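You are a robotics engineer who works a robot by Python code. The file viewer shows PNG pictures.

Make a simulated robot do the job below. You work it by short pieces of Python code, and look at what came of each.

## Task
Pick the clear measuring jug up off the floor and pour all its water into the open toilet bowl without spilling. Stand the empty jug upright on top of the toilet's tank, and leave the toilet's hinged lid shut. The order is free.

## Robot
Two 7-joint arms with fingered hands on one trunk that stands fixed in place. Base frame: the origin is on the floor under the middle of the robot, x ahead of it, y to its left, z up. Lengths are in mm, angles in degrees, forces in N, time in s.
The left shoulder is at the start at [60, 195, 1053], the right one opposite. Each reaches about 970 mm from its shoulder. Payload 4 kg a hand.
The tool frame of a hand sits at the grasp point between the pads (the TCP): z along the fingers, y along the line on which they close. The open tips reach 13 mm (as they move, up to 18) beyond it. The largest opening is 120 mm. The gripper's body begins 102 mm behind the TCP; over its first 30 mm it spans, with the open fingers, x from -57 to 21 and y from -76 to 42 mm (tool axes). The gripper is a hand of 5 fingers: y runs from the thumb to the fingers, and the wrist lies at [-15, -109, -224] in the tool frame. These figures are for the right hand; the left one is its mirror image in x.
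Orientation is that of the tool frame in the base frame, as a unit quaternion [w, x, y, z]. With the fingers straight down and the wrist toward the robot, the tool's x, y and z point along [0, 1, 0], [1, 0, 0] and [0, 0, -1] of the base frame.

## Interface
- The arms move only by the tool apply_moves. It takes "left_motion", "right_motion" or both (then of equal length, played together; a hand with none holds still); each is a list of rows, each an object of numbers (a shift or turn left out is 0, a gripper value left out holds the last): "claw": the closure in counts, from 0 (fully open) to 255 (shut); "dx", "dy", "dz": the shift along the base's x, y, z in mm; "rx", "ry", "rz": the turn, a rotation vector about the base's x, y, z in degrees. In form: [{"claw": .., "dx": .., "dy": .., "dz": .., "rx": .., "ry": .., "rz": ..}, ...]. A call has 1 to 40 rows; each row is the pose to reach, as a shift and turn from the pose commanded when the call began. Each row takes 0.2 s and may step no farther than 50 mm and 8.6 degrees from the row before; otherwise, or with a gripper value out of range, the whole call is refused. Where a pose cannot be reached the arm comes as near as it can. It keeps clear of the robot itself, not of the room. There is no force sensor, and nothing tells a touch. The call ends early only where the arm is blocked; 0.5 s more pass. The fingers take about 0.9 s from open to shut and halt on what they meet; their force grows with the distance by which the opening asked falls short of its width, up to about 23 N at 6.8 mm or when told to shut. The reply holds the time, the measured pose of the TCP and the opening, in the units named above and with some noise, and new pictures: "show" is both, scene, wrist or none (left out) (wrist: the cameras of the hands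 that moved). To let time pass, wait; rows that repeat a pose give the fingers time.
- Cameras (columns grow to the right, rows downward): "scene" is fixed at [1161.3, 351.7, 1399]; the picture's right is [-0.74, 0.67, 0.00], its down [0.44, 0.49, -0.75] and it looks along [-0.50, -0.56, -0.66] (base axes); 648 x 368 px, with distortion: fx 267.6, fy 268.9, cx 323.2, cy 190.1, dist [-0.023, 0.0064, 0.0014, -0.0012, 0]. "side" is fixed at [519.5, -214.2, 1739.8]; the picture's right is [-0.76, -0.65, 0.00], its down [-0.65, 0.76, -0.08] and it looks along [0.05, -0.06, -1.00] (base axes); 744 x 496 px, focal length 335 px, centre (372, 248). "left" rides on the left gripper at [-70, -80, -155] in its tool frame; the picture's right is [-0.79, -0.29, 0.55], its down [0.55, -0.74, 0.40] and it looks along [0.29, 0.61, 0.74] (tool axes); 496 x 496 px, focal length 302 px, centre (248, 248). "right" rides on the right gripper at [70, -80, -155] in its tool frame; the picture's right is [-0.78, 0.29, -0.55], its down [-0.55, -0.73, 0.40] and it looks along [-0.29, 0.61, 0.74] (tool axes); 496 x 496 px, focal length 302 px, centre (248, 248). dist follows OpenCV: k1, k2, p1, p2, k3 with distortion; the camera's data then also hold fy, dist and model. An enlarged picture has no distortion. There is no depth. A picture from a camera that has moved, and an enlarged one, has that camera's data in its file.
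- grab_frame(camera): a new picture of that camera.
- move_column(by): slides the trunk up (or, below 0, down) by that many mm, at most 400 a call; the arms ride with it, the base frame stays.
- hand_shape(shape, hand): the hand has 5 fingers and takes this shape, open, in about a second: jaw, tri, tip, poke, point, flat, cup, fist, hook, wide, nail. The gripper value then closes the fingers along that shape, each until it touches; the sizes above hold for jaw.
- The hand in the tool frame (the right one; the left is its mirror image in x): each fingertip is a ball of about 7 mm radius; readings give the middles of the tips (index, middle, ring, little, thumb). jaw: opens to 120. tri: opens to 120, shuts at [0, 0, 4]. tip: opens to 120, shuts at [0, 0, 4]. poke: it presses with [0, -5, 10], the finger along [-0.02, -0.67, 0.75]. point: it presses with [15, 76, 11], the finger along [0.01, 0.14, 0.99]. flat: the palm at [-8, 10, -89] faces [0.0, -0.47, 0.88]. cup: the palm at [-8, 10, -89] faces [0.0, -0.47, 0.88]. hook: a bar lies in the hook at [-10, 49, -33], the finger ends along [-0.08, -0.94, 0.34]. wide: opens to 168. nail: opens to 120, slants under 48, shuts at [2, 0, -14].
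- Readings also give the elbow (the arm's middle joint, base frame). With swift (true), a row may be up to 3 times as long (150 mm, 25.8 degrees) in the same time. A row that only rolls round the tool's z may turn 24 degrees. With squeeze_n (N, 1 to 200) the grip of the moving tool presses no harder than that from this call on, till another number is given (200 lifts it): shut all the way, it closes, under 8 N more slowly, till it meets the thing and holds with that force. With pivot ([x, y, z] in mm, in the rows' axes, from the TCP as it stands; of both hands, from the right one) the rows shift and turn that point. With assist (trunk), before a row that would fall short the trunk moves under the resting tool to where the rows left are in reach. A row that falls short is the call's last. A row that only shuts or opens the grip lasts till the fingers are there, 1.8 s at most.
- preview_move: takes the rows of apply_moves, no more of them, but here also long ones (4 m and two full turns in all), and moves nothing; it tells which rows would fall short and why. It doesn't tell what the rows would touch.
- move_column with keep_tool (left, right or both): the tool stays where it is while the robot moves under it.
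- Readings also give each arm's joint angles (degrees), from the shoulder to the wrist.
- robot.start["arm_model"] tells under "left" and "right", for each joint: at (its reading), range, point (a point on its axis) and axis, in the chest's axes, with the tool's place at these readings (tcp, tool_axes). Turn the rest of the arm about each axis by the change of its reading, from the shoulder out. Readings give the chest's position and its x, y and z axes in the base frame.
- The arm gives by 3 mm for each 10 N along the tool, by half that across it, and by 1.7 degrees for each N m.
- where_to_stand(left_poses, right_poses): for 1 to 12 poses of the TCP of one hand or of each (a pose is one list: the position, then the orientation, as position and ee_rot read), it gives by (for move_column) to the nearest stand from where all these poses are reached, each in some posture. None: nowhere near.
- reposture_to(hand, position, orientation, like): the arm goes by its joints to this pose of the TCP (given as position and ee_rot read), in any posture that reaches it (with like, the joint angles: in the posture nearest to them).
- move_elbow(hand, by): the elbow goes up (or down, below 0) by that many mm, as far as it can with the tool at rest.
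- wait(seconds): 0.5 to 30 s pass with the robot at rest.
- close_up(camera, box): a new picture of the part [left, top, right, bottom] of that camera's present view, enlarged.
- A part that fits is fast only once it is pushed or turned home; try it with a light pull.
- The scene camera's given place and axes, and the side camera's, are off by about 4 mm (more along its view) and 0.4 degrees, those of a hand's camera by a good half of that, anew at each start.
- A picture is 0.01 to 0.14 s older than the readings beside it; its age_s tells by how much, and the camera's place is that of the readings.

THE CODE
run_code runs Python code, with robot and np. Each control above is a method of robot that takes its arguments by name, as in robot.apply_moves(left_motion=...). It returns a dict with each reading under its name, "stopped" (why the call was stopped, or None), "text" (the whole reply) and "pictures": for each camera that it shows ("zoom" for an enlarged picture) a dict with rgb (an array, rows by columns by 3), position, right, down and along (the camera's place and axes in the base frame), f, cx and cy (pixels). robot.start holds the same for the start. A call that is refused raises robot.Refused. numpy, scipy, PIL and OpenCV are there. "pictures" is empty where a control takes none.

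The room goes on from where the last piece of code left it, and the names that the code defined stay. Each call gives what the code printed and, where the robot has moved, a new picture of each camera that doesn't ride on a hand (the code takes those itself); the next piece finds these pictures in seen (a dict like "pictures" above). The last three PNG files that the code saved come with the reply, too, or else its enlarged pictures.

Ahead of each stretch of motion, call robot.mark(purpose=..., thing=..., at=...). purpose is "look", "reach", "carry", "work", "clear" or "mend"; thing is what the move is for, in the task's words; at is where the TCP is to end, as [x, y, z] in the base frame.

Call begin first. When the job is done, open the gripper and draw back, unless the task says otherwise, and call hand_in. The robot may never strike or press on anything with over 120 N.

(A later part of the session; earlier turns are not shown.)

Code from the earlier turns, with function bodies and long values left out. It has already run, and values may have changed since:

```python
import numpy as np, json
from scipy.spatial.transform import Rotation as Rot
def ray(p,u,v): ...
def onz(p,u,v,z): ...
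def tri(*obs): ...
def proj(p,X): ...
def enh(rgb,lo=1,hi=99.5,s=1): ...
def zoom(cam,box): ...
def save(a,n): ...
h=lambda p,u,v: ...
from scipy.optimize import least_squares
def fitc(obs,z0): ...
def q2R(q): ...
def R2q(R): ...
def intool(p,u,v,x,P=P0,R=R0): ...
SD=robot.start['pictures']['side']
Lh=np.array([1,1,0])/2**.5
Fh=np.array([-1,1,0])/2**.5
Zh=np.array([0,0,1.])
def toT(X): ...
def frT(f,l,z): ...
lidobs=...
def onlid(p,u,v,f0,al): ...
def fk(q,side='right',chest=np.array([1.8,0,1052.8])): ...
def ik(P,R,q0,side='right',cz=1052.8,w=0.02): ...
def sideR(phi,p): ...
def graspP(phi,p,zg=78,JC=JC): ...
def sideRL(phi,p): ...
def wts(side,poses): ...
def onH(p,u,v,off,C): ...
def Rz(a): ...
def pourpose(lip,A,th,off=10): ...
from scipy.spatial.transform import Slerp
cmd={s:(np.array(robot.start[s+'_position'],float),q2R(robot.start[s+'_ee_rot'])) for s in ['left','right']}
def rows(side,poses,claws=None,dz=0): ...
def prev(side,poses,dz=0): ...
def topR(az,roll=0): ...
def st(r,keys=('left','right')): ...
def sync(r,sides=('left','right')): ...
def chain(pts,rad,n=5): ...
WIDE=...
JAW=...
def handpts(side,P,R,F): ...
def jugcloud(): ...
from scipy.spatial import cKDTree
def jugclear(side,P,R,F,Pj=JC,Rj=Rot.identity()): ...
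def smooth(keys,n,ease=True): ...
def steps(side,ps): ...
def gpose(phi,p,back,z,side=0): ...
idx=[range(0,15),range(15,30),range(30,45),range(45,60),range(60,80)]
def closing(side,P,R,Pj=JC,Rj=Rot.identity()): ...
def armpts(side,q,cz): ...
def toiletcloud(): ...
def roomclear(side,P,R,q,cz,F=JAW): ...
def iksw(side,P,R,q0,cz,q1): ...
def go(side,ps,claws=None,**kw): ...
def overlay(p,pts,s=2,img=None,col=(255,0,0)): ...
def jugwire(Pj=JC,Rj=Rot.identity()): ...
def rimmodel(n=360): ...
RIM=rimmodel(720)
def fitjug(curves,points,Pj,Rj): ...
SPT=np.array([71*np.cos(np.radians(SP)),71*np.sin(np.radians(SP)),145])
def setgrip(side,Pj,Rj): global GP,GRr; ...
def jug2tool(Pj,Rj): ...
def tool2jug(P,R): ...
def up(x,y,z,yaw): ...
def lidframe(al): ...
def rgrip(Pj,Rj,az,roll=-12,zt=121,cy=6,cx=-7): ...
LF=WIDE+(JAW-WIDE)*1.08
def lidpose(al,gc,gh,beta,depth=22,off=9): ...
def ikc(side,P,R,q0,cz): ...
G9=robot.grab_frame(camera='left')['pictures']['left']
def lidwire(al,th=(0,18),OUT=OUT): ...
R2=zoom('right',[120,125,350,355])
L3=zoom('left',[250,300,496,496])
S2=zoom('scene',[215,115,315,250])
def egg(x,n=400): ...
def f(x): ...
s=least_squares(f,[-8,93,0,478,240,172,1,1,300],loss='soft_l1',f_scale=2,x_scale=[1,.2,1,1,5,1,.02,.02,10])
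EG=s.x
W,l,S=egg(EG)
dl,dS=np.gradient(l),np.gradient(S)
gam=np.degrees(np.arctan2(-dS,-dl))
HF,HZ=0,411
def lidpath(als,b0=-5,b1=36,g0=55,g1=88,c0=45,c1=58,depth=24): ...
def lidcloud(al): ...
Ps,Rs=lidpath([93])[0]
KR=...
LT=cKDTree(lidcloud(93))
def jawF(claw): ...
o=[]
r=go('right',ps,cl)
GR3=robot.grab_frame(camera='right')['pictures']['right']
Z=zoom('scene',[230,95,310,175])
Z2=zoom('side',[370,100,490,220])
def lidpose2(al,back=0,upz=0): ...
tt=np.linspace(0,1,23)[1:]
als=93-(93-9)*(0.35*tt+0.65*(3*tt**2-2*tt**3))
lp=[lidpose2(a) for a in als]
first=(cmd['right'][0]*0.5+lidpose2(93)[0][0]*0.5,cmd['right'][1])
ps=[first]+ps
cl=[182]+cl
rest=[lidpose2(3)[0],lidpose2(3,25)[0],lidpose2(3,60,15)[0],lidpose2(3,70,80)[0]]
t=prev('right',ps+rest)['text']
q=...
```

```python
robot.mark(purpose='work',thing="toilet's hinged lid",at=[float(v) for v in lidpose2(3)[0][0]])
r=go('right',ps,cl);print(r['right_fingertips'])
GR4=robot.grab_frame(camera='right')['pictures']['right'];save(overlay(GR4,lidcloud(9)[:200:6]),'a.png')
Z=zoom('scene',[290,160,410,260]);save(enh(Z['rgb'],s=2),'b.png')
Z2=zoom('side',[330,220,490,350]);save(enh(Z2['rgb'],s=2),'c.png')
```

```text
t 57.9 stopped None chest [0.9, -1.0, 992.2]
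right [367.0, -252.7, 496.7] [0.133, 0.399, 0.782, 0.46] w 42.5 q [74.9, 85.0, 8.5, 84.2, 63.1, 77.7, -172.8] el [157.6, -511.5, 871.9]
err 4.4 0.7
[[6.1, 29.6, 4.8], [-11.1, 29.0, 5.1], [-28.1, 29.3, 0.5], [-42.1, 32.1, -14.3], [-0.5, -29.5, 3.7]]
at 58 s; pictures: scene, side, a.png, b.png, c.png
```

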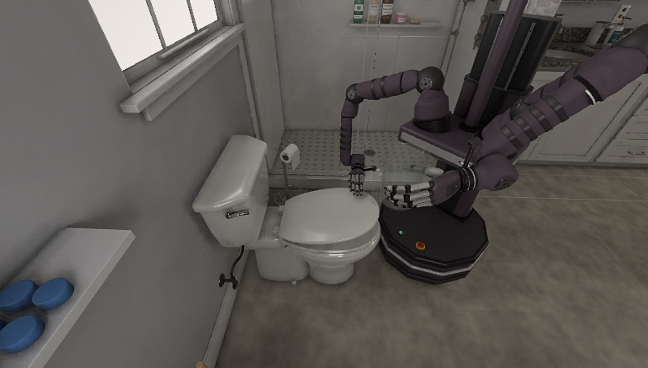

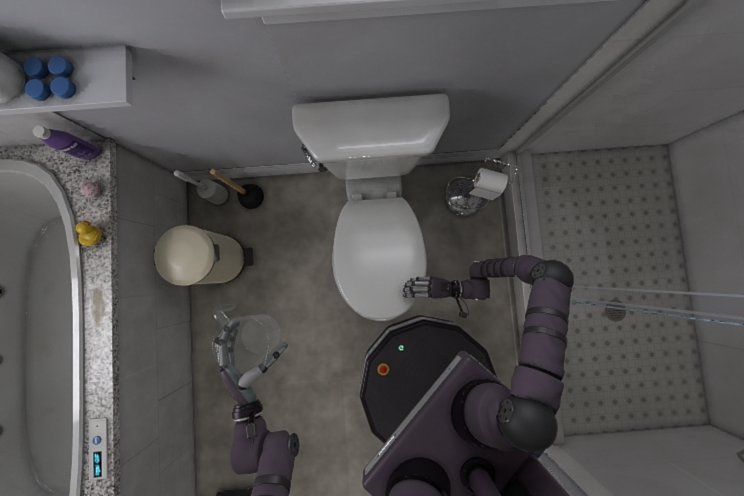

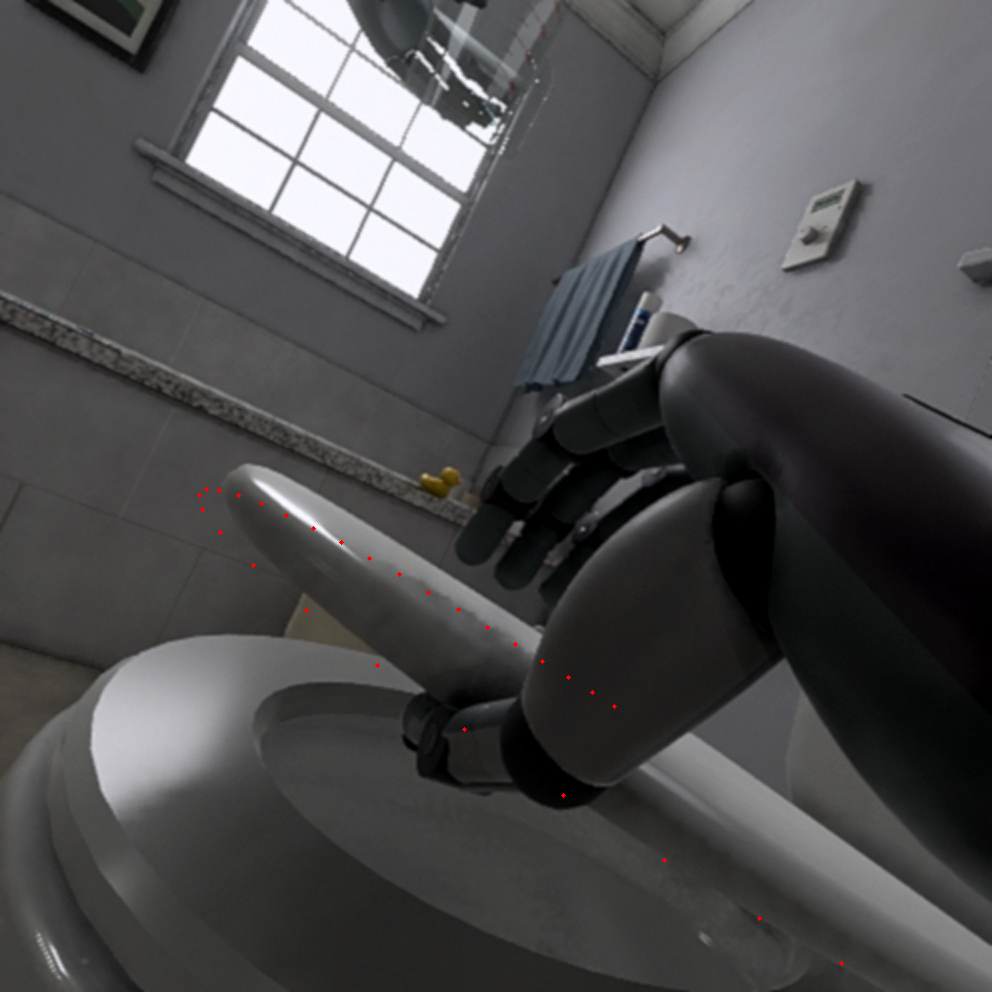

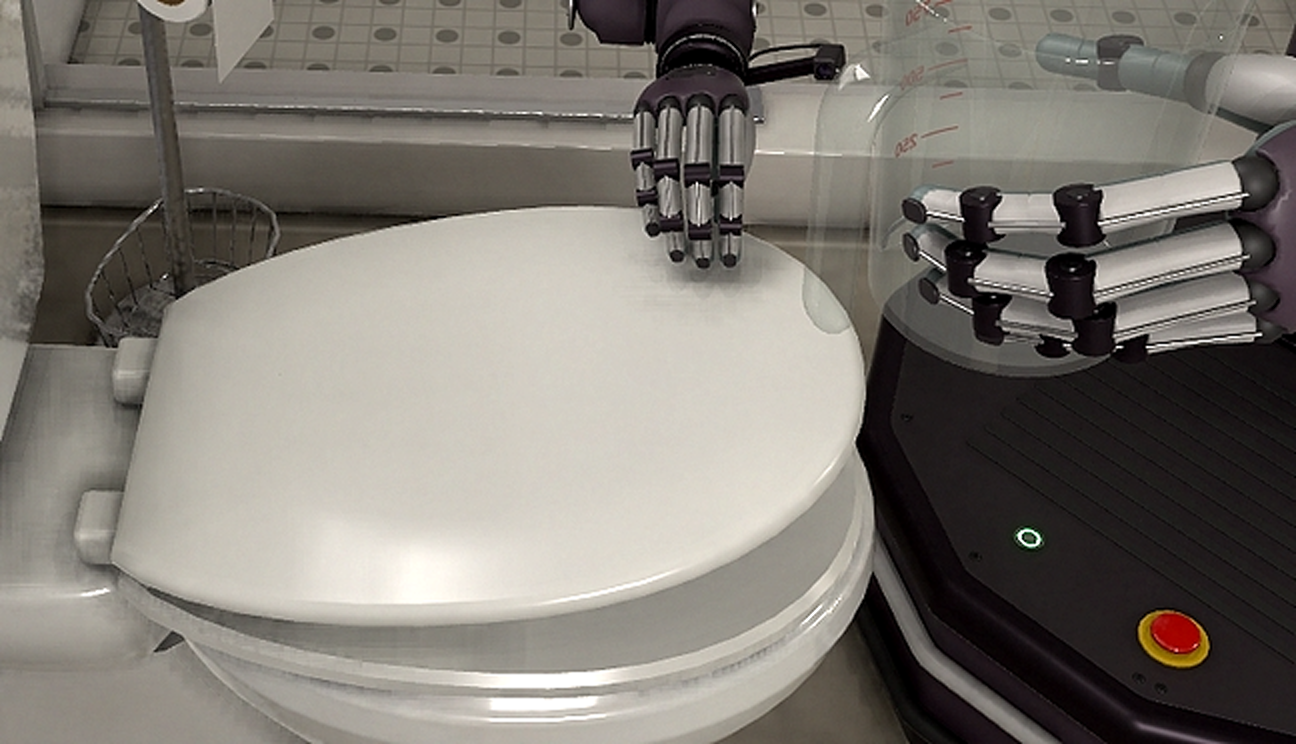

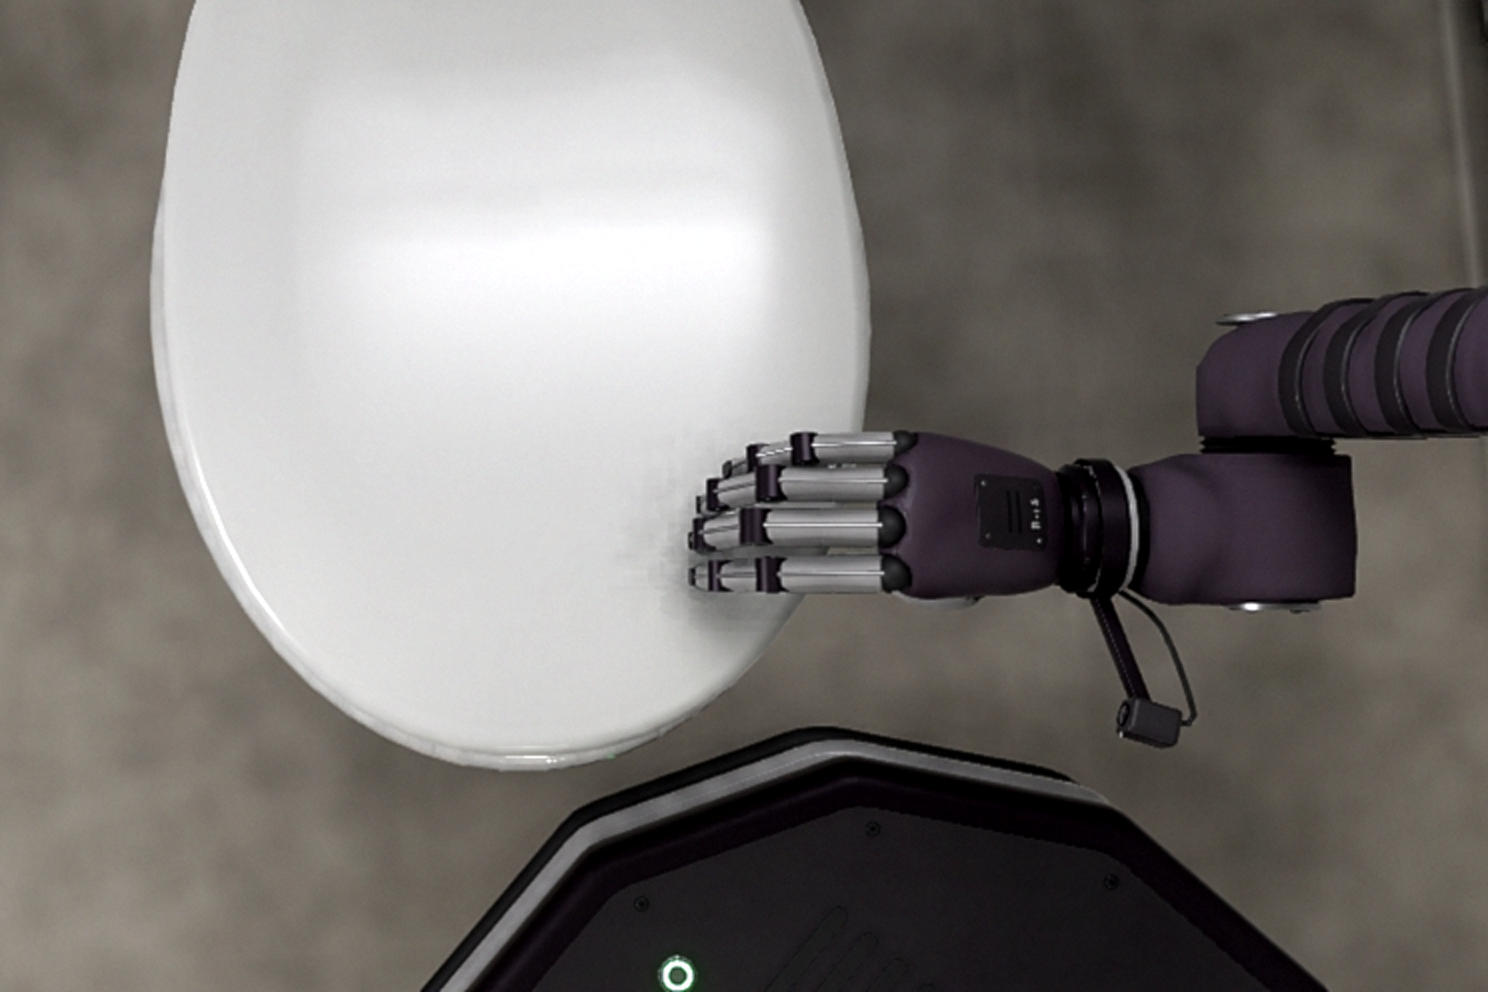

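```python
dn=[lidpose2(a)[0] for a in (7.5,5.5,4,3.3)]
out=[lidpose2(3.3,b,u)[0] for b,u in [(6,0),(14,-1),(23,-1),(33,0),(45,4),(57,18),(64,45),(66,78),(66,100)]]
print(toT(cmd['right'][0]),toT(np.array(r['right_position'])),[ (P+R.apply([0,-29.5,3.7]))[2].round() for P,R in dn+out])
t=prev('right',dn+out)['text'];print(t);assert t.startswith('every')
r=go('right',dn+out[:4])
Z=zoom('scene',[290,160,410,260]);save(enh(Z['rgb'],s=2),'b.png')
GR5=robot.grab_frame(camera='right')['pictures']['right'];save(enh(GR5['rgb'],s=2),'a.png')
```

```text
[379.  -98.4 494. ] [ 382.  -100.2  496.7] [np.float64(458.0), np.float64(444.0), np.float64(434.0), np.float64(430.0), np.float64(430.0), np.float64(429.0), np.float64(429.0), np.float64(431.0), np.float64(435.0), np.float64(449.0), np.float64(477.0), np.float64(510.0), np.float64(532.0)]
every row is in reach
right fingertips at the last pose, as now bent (base frame): [[314.0, -248.0, 580.0], [325.0, -260.0, 579.0], [335.0, -275.0, 581.0], [337.0, -294.0, 592.0], [290.0, -274.0, 533.0]]
t 60.1 stopped None chest [1.3, -0.1, 992.6]
right [333.4, -259.1, 458.7] [0.159, 0.367, 0.811, 0.428] w 41.5 q [84.7, 88.8, 16.5, 81.1, 47.6, 71.2, -172.9] el [106.5, -513.9, 843.6]
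err 2.9 0.2
at 60 s; pictures: scene, side, b.png, a.png
```

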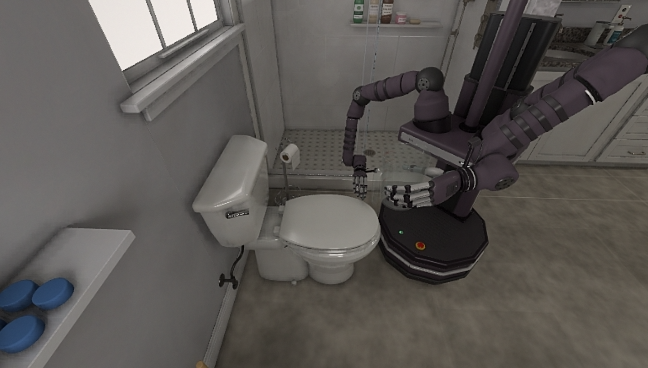

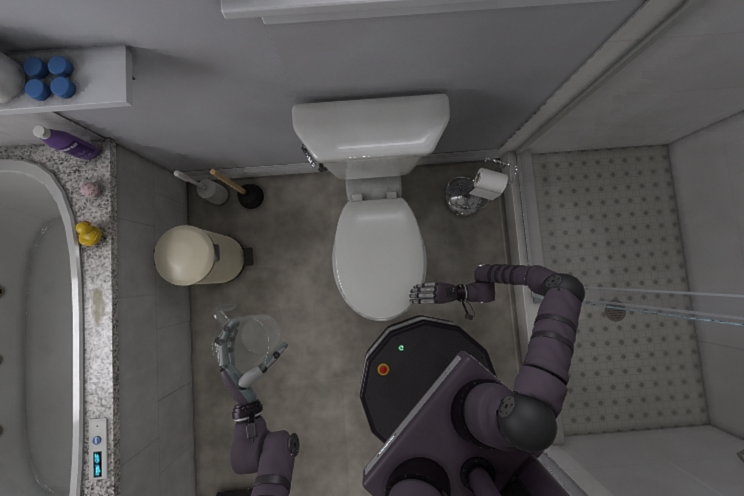

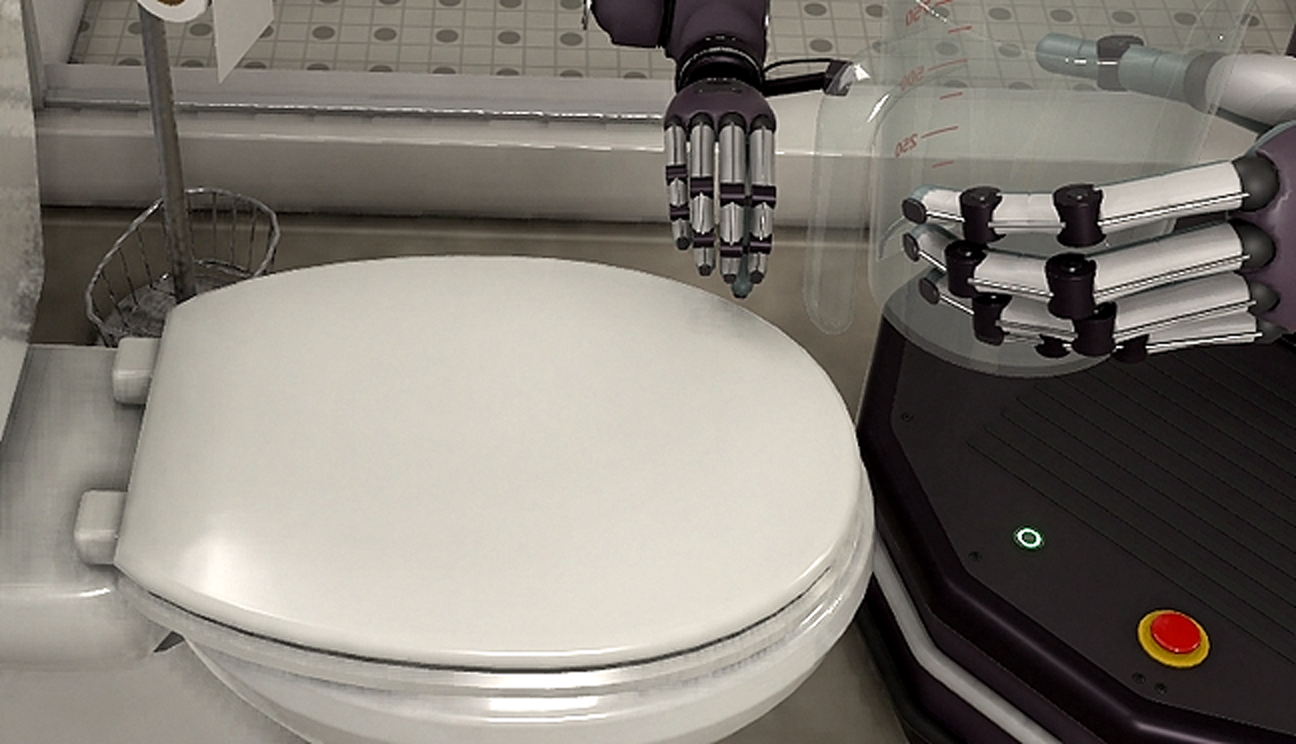

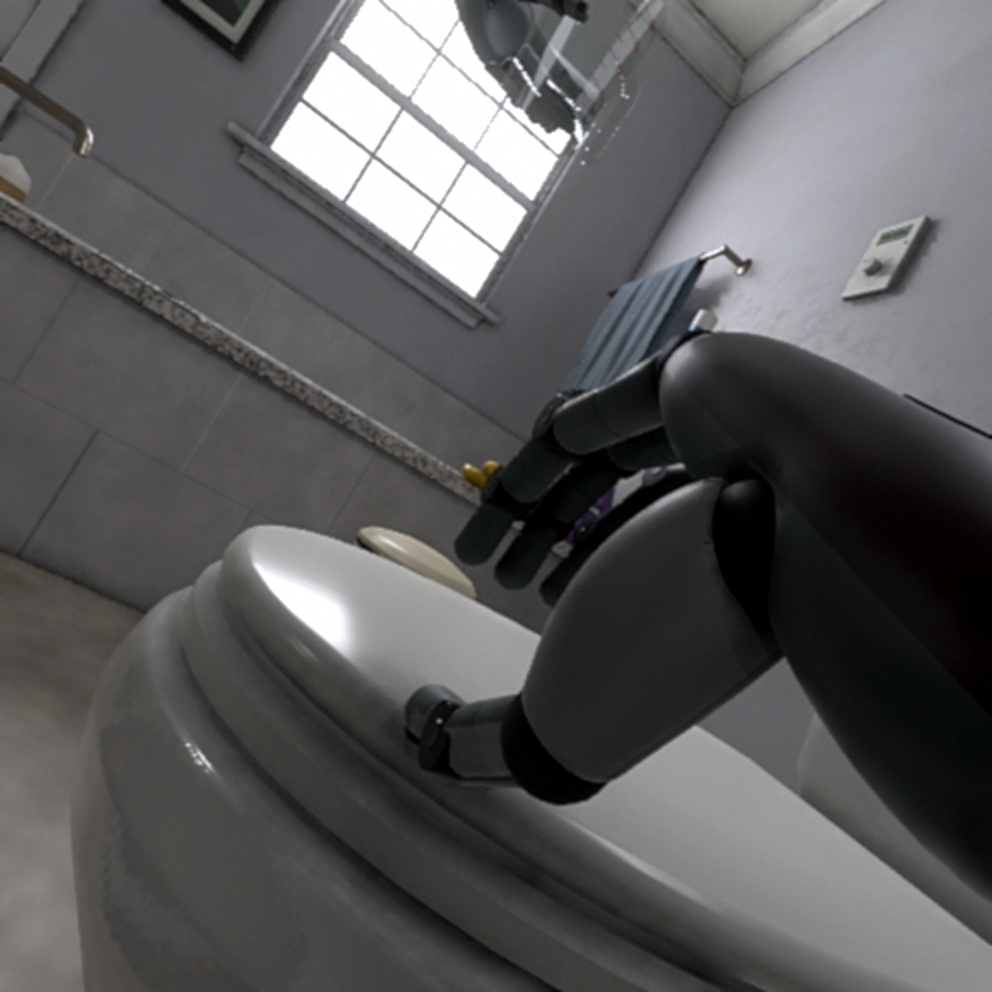

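```python
ZS=zoom('scene',[372,150,452,220]);save(overlay(ZS,jugwire(*tool2jug(*cmd['left']))),'a.png')
ZD=zoom('side',[200,295,300,385]);save(overlay(ZD,jugwire(*tool2jug(*cmd['left']))),'b.png')
ZT=zoom('scene',[185,125,285,235]);save(enh(ZT['rgb'],s=2),'c.png')
ZL=zoom('left',[200,80,480,360])
```

```text
at 60 s; pictures: a.png, b.png, c.png
```

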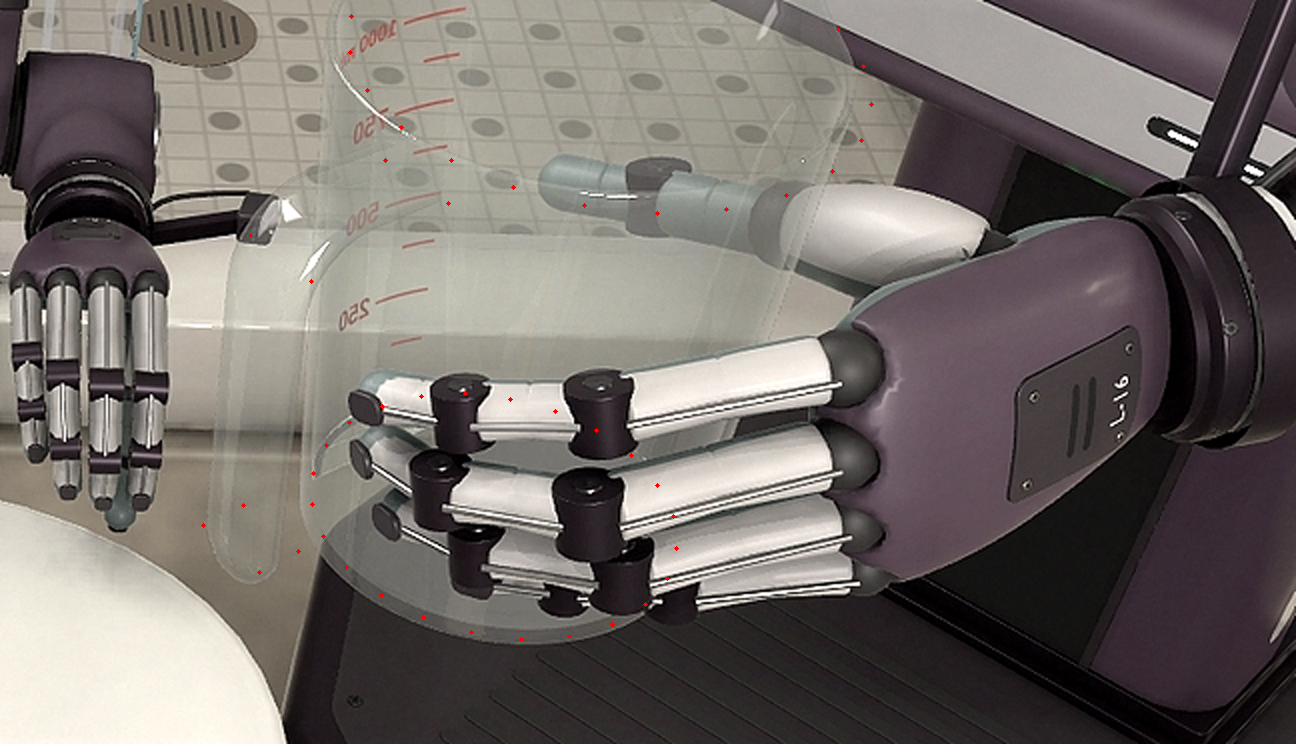

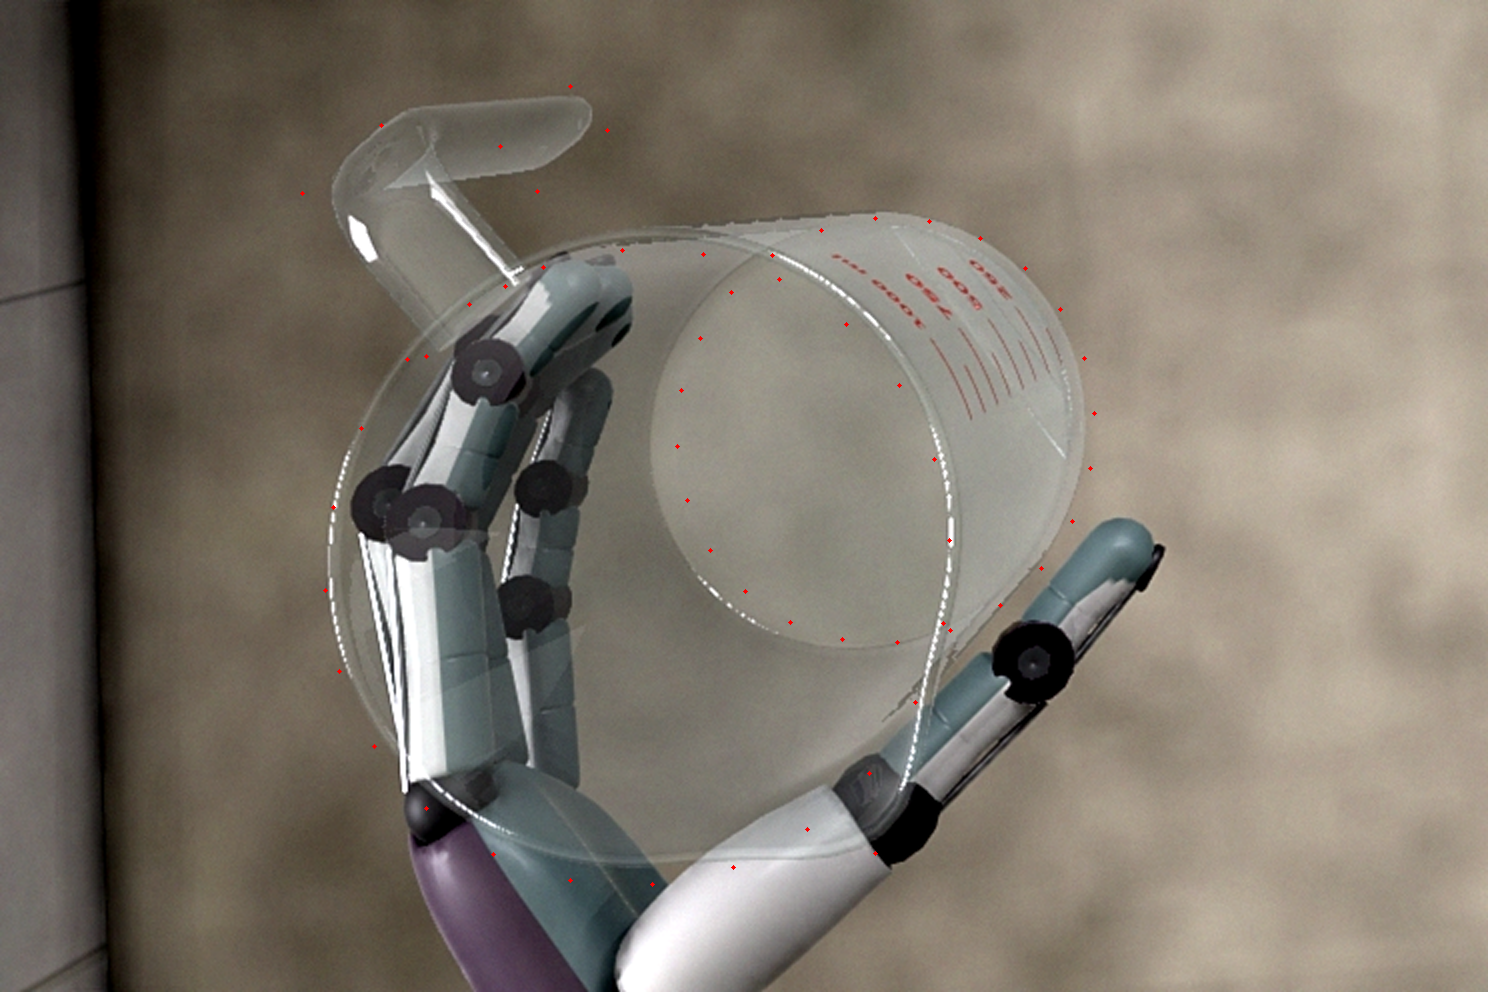

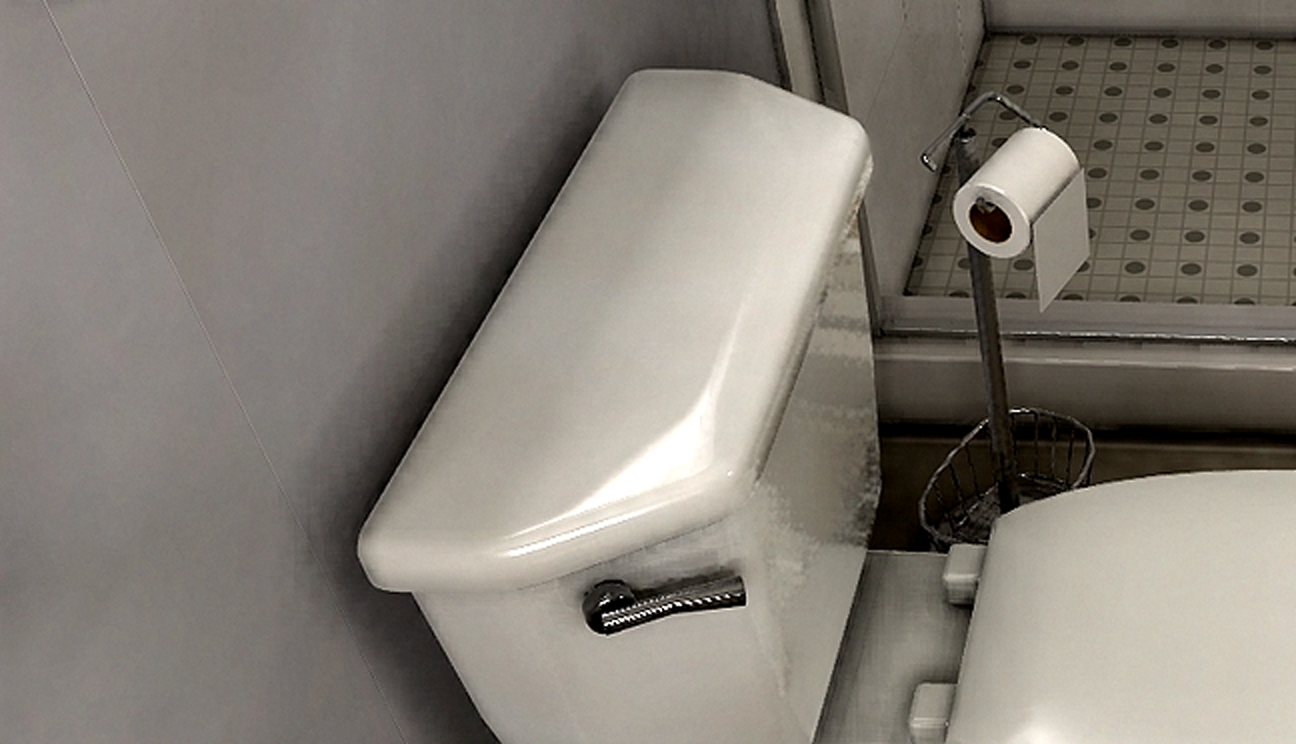

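```python
Pj0,Rj0=tool2jug(*cmd['left'])
BASE=np.array([(48.5*np.cos(a),48.5*np.sin(a),2) for a in np.radians(np.arange(0,360,.5))])
obsc=[(ZD,RIM,[(327,560),(345,455),(420,335),(520,266),(660,228),(780,250),(890,335),(955,470),(510,838),(660,865),(350,690)]),
(ZD,BASE,[(650,450),(690,310),(700,580),(850,649),(1085,420),(1040,290),(900,213)]),
(ZS,RIM,[(331,50),(365,100),(412,138),(610,200),(805,163),(852,80)]),(ZS,BASE,[(300,500),(350,590),(430,628),(520,644),(620,628)]),
(G9,RIM,[(512,268),(545,307),(803,488),(833,520),(785,543),(510,237)]),(G9,BASE,[(240,770),(300,850),(390,887)])]
Pj,Rj,e=fitjug(obsc,[(ZD,SPT,(885,843))],Pj0,Rj0);print(Pj0,Pj,(Rj*Rj0.inv()).as_rotvec(degrees=True),Rj.apply([0,0,1])*100,e)
save(overlay(ZD,jugwire(Pj,Rj)),'b.png');save(overlay(ZS,jugwire(Pj,Rj)),'a.png')
PjH,RjH=Pj,Rj
RjU=Rz(np.degrees(np.arctan2(*Rj.apply([1,0,0])[[1,0]])))
Ph,Rh=rgrip(PjH,RjH,120,zt=115);print(Ph,Rh.apply([0,1,0]))
Pc,Rc=cmd['right']
sl=Slerp([0,1],Rot.concatenate([Rc,Rh]))
KH=[cmd['right'],(Pc+[-4,-8,45],Rc),(np.array([400,-230,720.]),sl(0.35)),(np.array([520,-120,1040.]),sl(0.8)),(Ph+[-25,-35,105],Rh),(Ph+[0,0,70],Rh)]
psH=smooth(KH,30);print(steps('right',psH))
XL,rl=handpts('left',*cmd['left'],LF);o=[]
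for P,R in psH[::2]+[(Ph,Rh)]:
    X,rr=handpts('right',P,R,WIDE);o.append((round((np.linalg.norm(X[:,None]-XL[None],axis=2)-rr[:,None]-rl[None]).min()),round(jugclear('right',P,R,WIDE,PjH,RjH)[0])))
print(o)
for l_ in (-40,-90):
  Pt,Rt=rgrip(frT(-155,l_,745),Rz(-35-120),120,zt=115)
  car=smooth([(Ph,Rh),(Ph+[0,-30,120],Rh),(np.array([700,-300,1020.]),Slerp([0,1],Rot.concatenate([Rh,Rt]))(.6)),(Pt+[0,0,50],Rt),(Pt,Rt)],7,False)
  print(prev('right',psH[::2]+[psH[-1],(Ph,Rh)]+car)['text'])
```

```text
[630.8  81.2 878. ] [634.   83.8 876.5] [ 2.4 -0.9 -1.7] [-1.4 -4.2 99.9] 1.0277538863890736
[623.2  77.5 991.2] [0.5 0.8 0.3]
(np.float64(40.980570755687964), np.float64(2.7926677713047203))
[(493, 479), (469, 457), (431, 422), (381, 376), (324, 323), (268, 274), (217, 233), (178, 193), (163, 150), (164, 118), (166, 96), (165, 86), (146, 107), (139, 97), (116, 60), (35, 13)]
every row is in reach
right fingertips at the last pose, as now bent (base frame): [[815.0, -593.0, 863.0], [805.0, -607.0, 863.0], [795.0, -621.0, 867.0], [786.0, -633.0, 883.0], [765.0, -566.0, 852.0]]
every row is in reach
right fingertips at the last pose, as now bent (base frame): [[779.0, -629.0, 863.0], [770.0, -642.0, 863.0], [759.0, -656.0, 867.0], [750.0, -668.0, 883.0], [730.0, -601.0, 852.0]]
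at 60 s; pictures: scene, side, b.png, a.png
```

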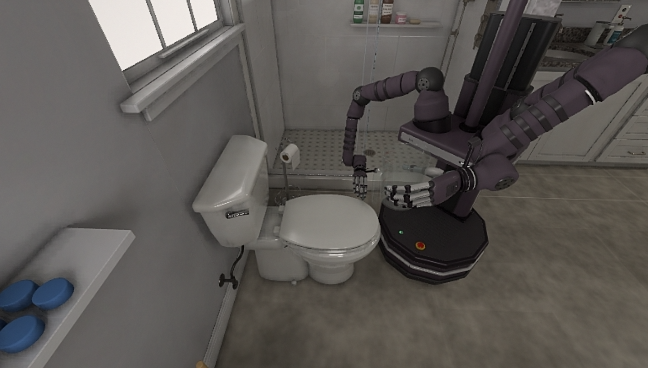

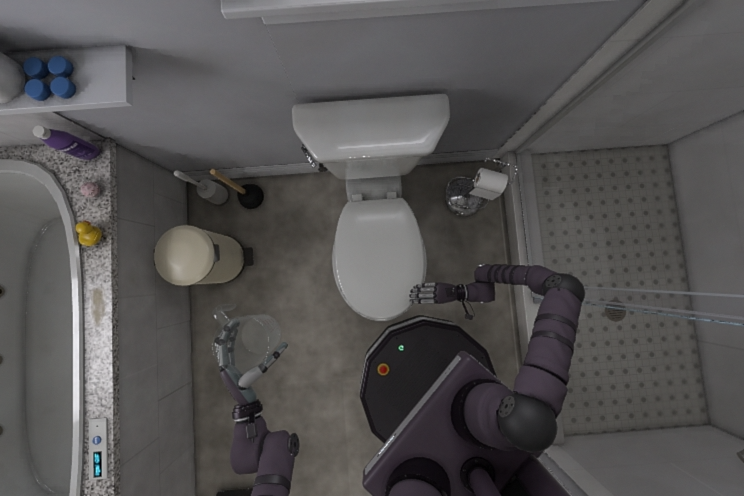

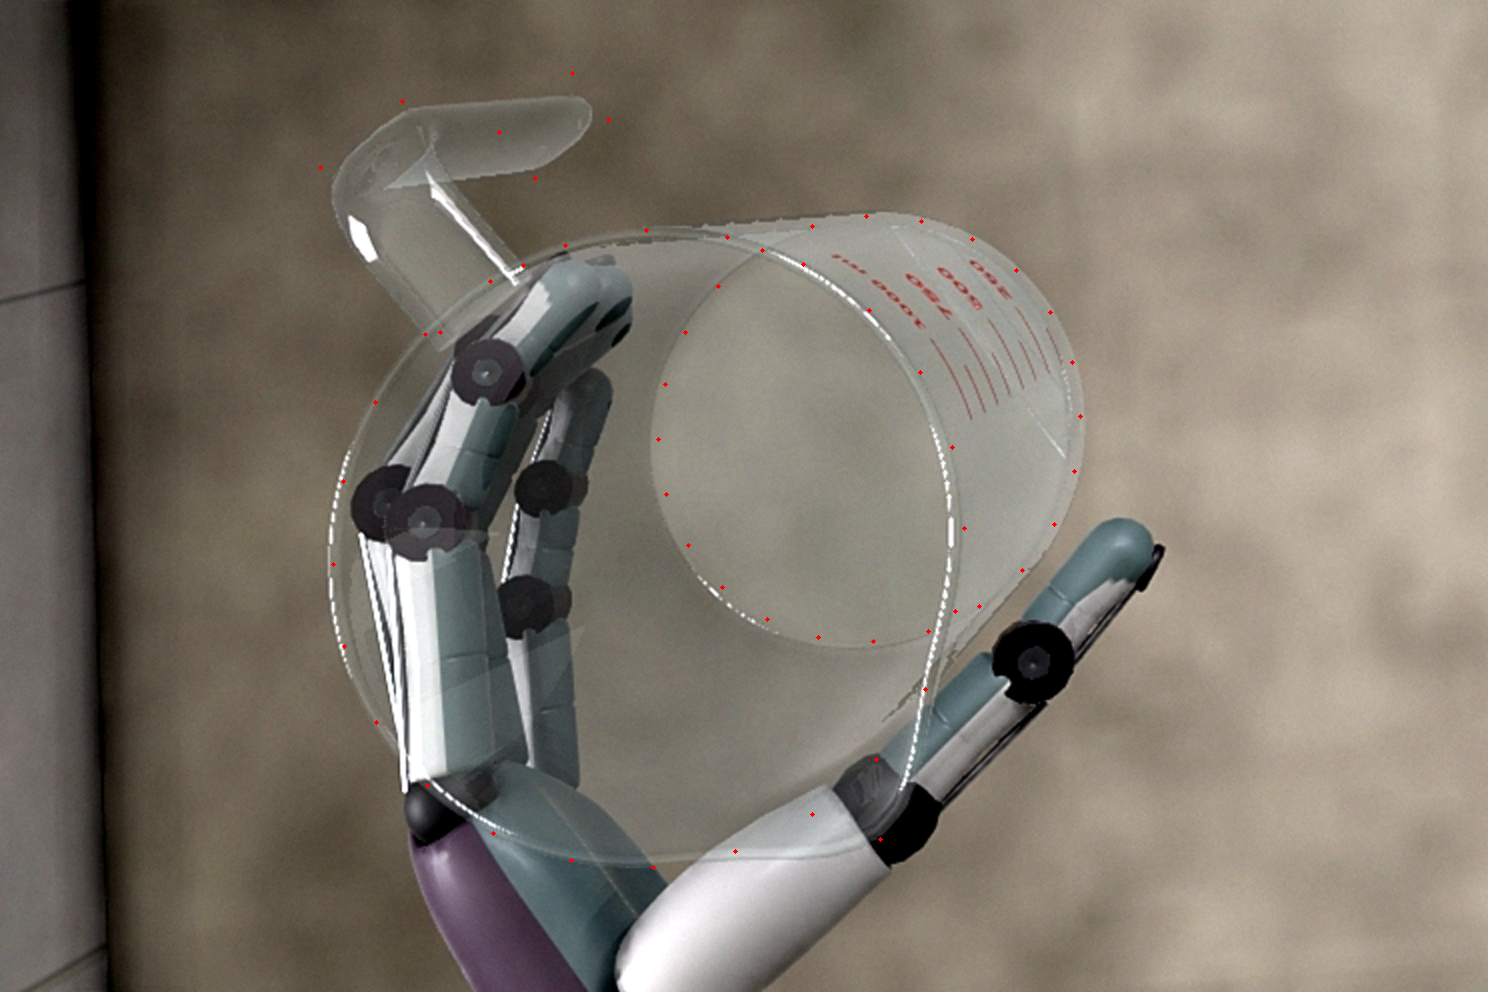

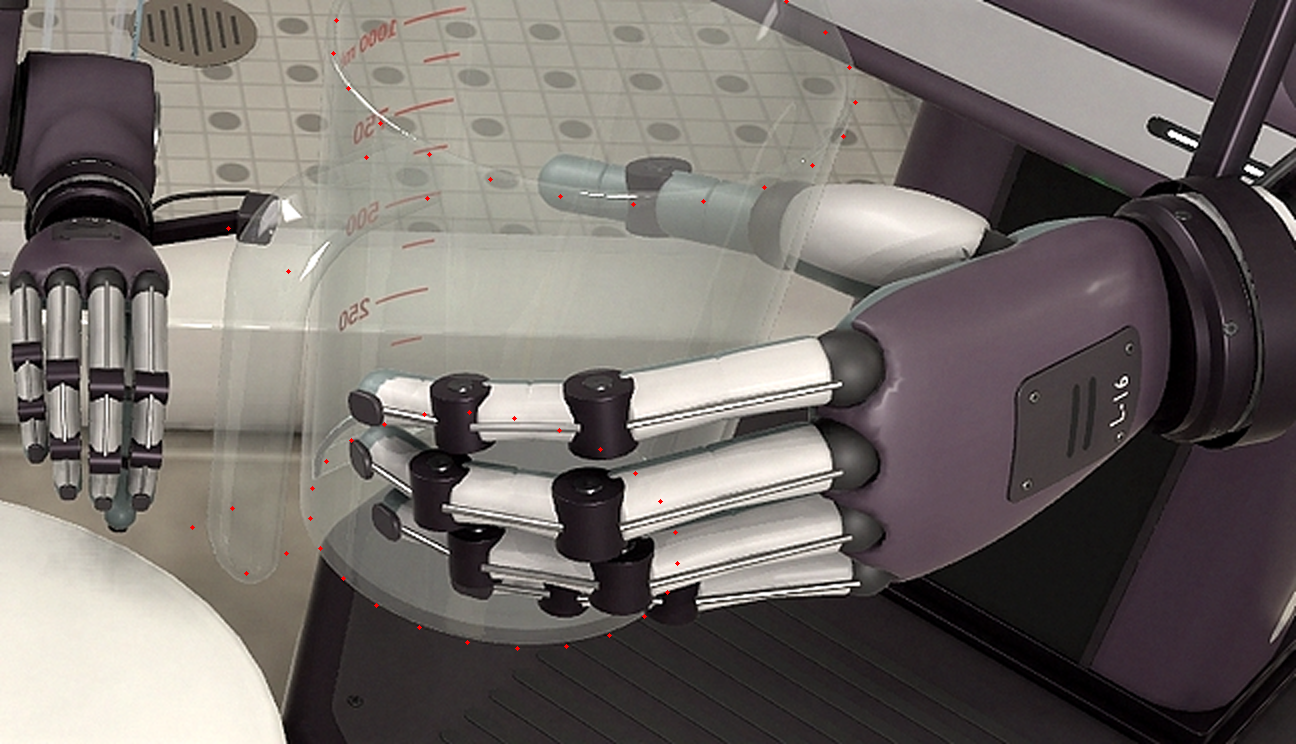

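```python
robot.mark(purpose='reach',thing='empty jug',at=[float(v) for v in Ph])
cl=[160]*6+np.linspace(160,0,12).tolist()+[0]*12
r=go('right',psH,cl)
r=robot.hand_shape(shape='wide',hand='right');st(r);print(r['right_fingertips'])
GR6=robot.grab_frame(camera='right')['pictures']['right'];save(overlay(GR6,jugwire(PjH,RjH)),'a.png')
Z=zoom('scene',[350,60,490,220]);save(enh(Z['rgb'],s=2),'b.png')
```

```text
t 67.1 stopped None chest [2.6, 1.3, 993.0]
right [622.7, 78.0, 1062.8] [0.032, 0.27, 0.955, 0.122] w 118.6 q [113.1, -46.7, 110.6, 75.8, 70.7, 61.3, -70.0] el [194.3, -55.8, 1291.3]
err 1.7 0.3
t 68.0 stopped None chest [2.6, 1.3, 993.0]
left [630.1, 68.2, 939.8] [0.501, 0.505, 0.614, -0.343] w 108.1 q [22.6, 27.8, 24.1, 130.0, -39.2, -43.5, 66.1] el [245.9, 353.4, 1248.1]
right [621.7, 76.7, 1061.7] [0.032, 0.27, 0.955, 0.122] w 168.1 q [113.0, -46.7, 110.6, 75.9, 70.6, 61.3, -70.1] el [199.1, -57.6, 1290.9]
[[5.9, 91.0, -11.8], [-11.1, 89.8, -11.9], [-26.2, 89.1, -15.3], [-44.9, 86.3, -30.0], [-0.4, -90.0, -15.8]]
at 68 s; pictures: scene, side, a.png, b.png
```

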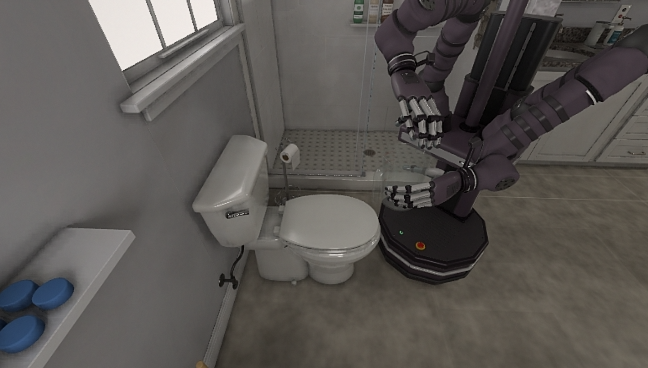

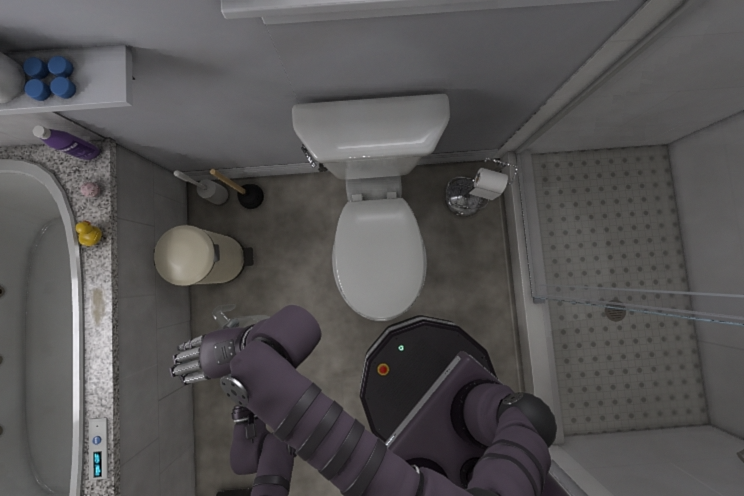

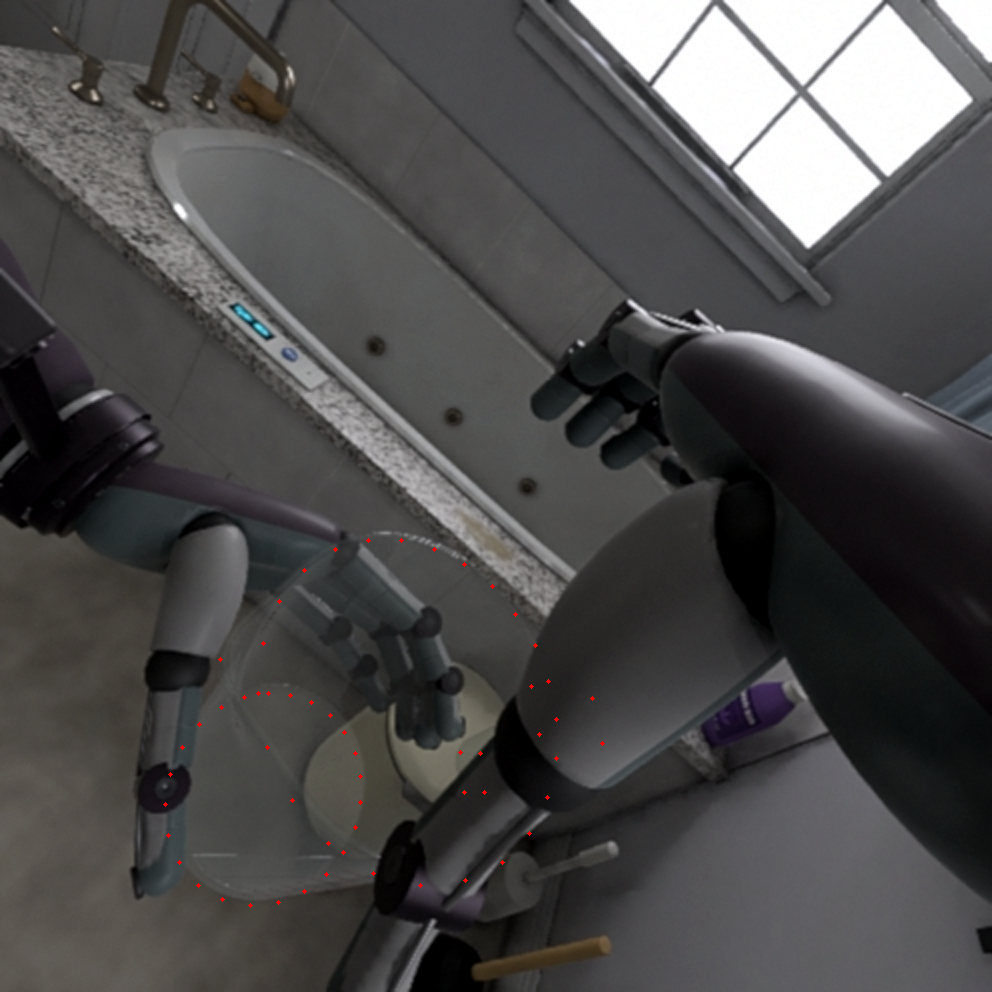

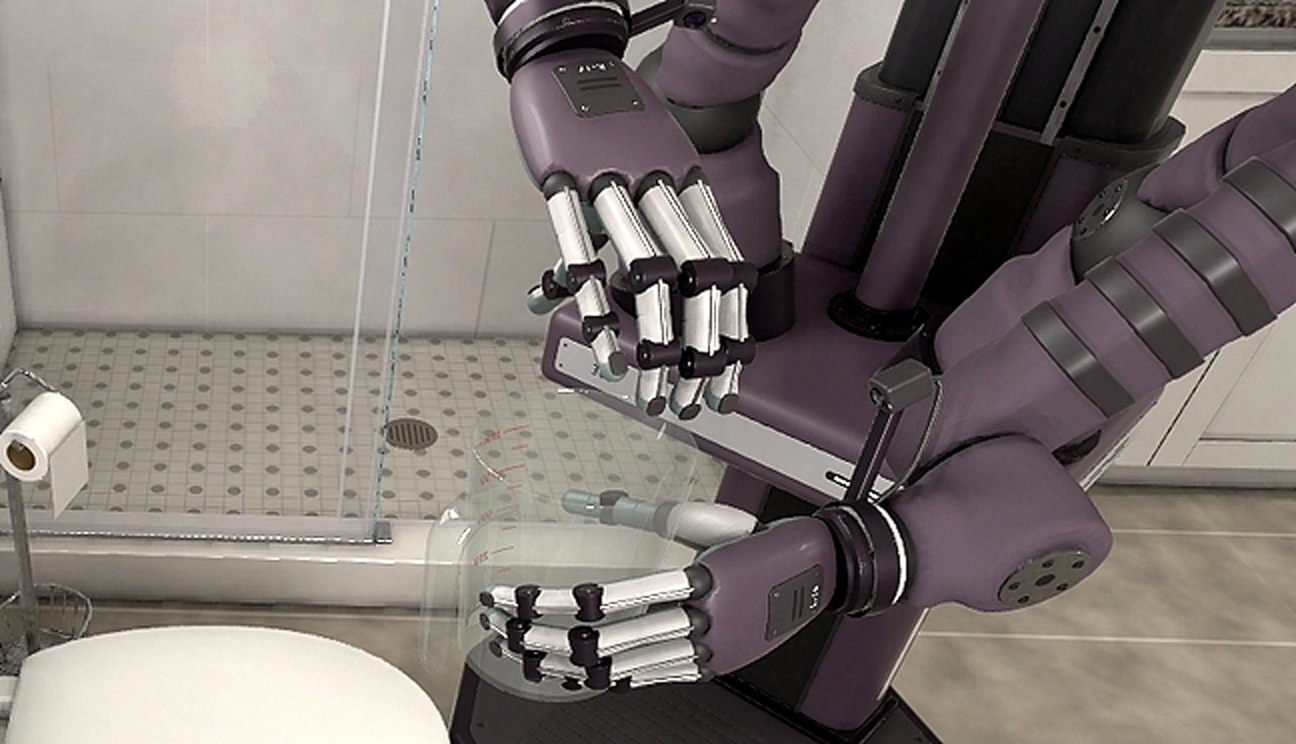

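```python
print(closing('right',Ph,Rh,PjH,RjH),jugclear('right',Ph,Rh,WIDE,PjH,RjH))
ps=smooth([cmd['right'],(Ph,Rh)],6)
Pt,Rt=rgrip(frT(-155,-60,745),Rz(-35-120),120,zt=115)
car=smooth([(Ph,Rh),(Ph+[0,-30,120],Rh),(np.array([700,-300,1020.]),Slerp([0,1],Rot.concatenate([Rh,Rt]))(.6)),(Pt+[0,0,50],Rt),(Pt,Rt)],24,False)
t=prev('right',ps+car)['text'];print(t)
r=go('right',ps,[0]*6)
GR7=robot.grab_frame(camera='right')['pictures']['right'];save(overlay(GR7,jugwire(PjH,RjH)),'a.png')
GL7=robot.grab_frame(camera='left')['pictures']['left'];save(enh(GL7['rgb'],s=2),'b.png')
```

```text
i:s0.72 k12 az132 r60 z145 | m:s0.72 k14 az116 r58 z130 | r:s0.90 k14 az100 r58 z130 | l:s1.14 k14 az88 r60 z145 | t:s0.81 k12 az-68 r60 z145 (np.float64(12.541274226557253), np.int64(72))
right hand would fall short: row 20, 21, 22, 23, 24, 25, 26, 27, 28, 29, 30 (row 20: joint 1 at its end (1 is at the shoulder); short by 37.0 mm and 7.0 degrees; another posture of the arm reaches the last pose; with assist the robot looks for a place from which the rows are in reach)
right fingertips at the last pose, as now bent (base frame): [[847.0, -640.0, 892.0], [837.0, -653.0, 892.0], [826.0, -666.0, 895.0], [811.0, -677.0, 909.0], [698.0, -543.0, 858.0]]
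t 69.8 stopped None chest [2.6, 1.3, 993.0]
right [621.4, 78.0, 992.7] [0.031, 0.269, 0.955, 0.121] w 167.8 q [115.3, -48.3, 114.3, 83.0, 76.1, 56.4, -79.7] el [210.3, -55.4, 1282.2]
err 2.4 0.4
at 70 s; pictures: scene, side, a.png, b.png
```

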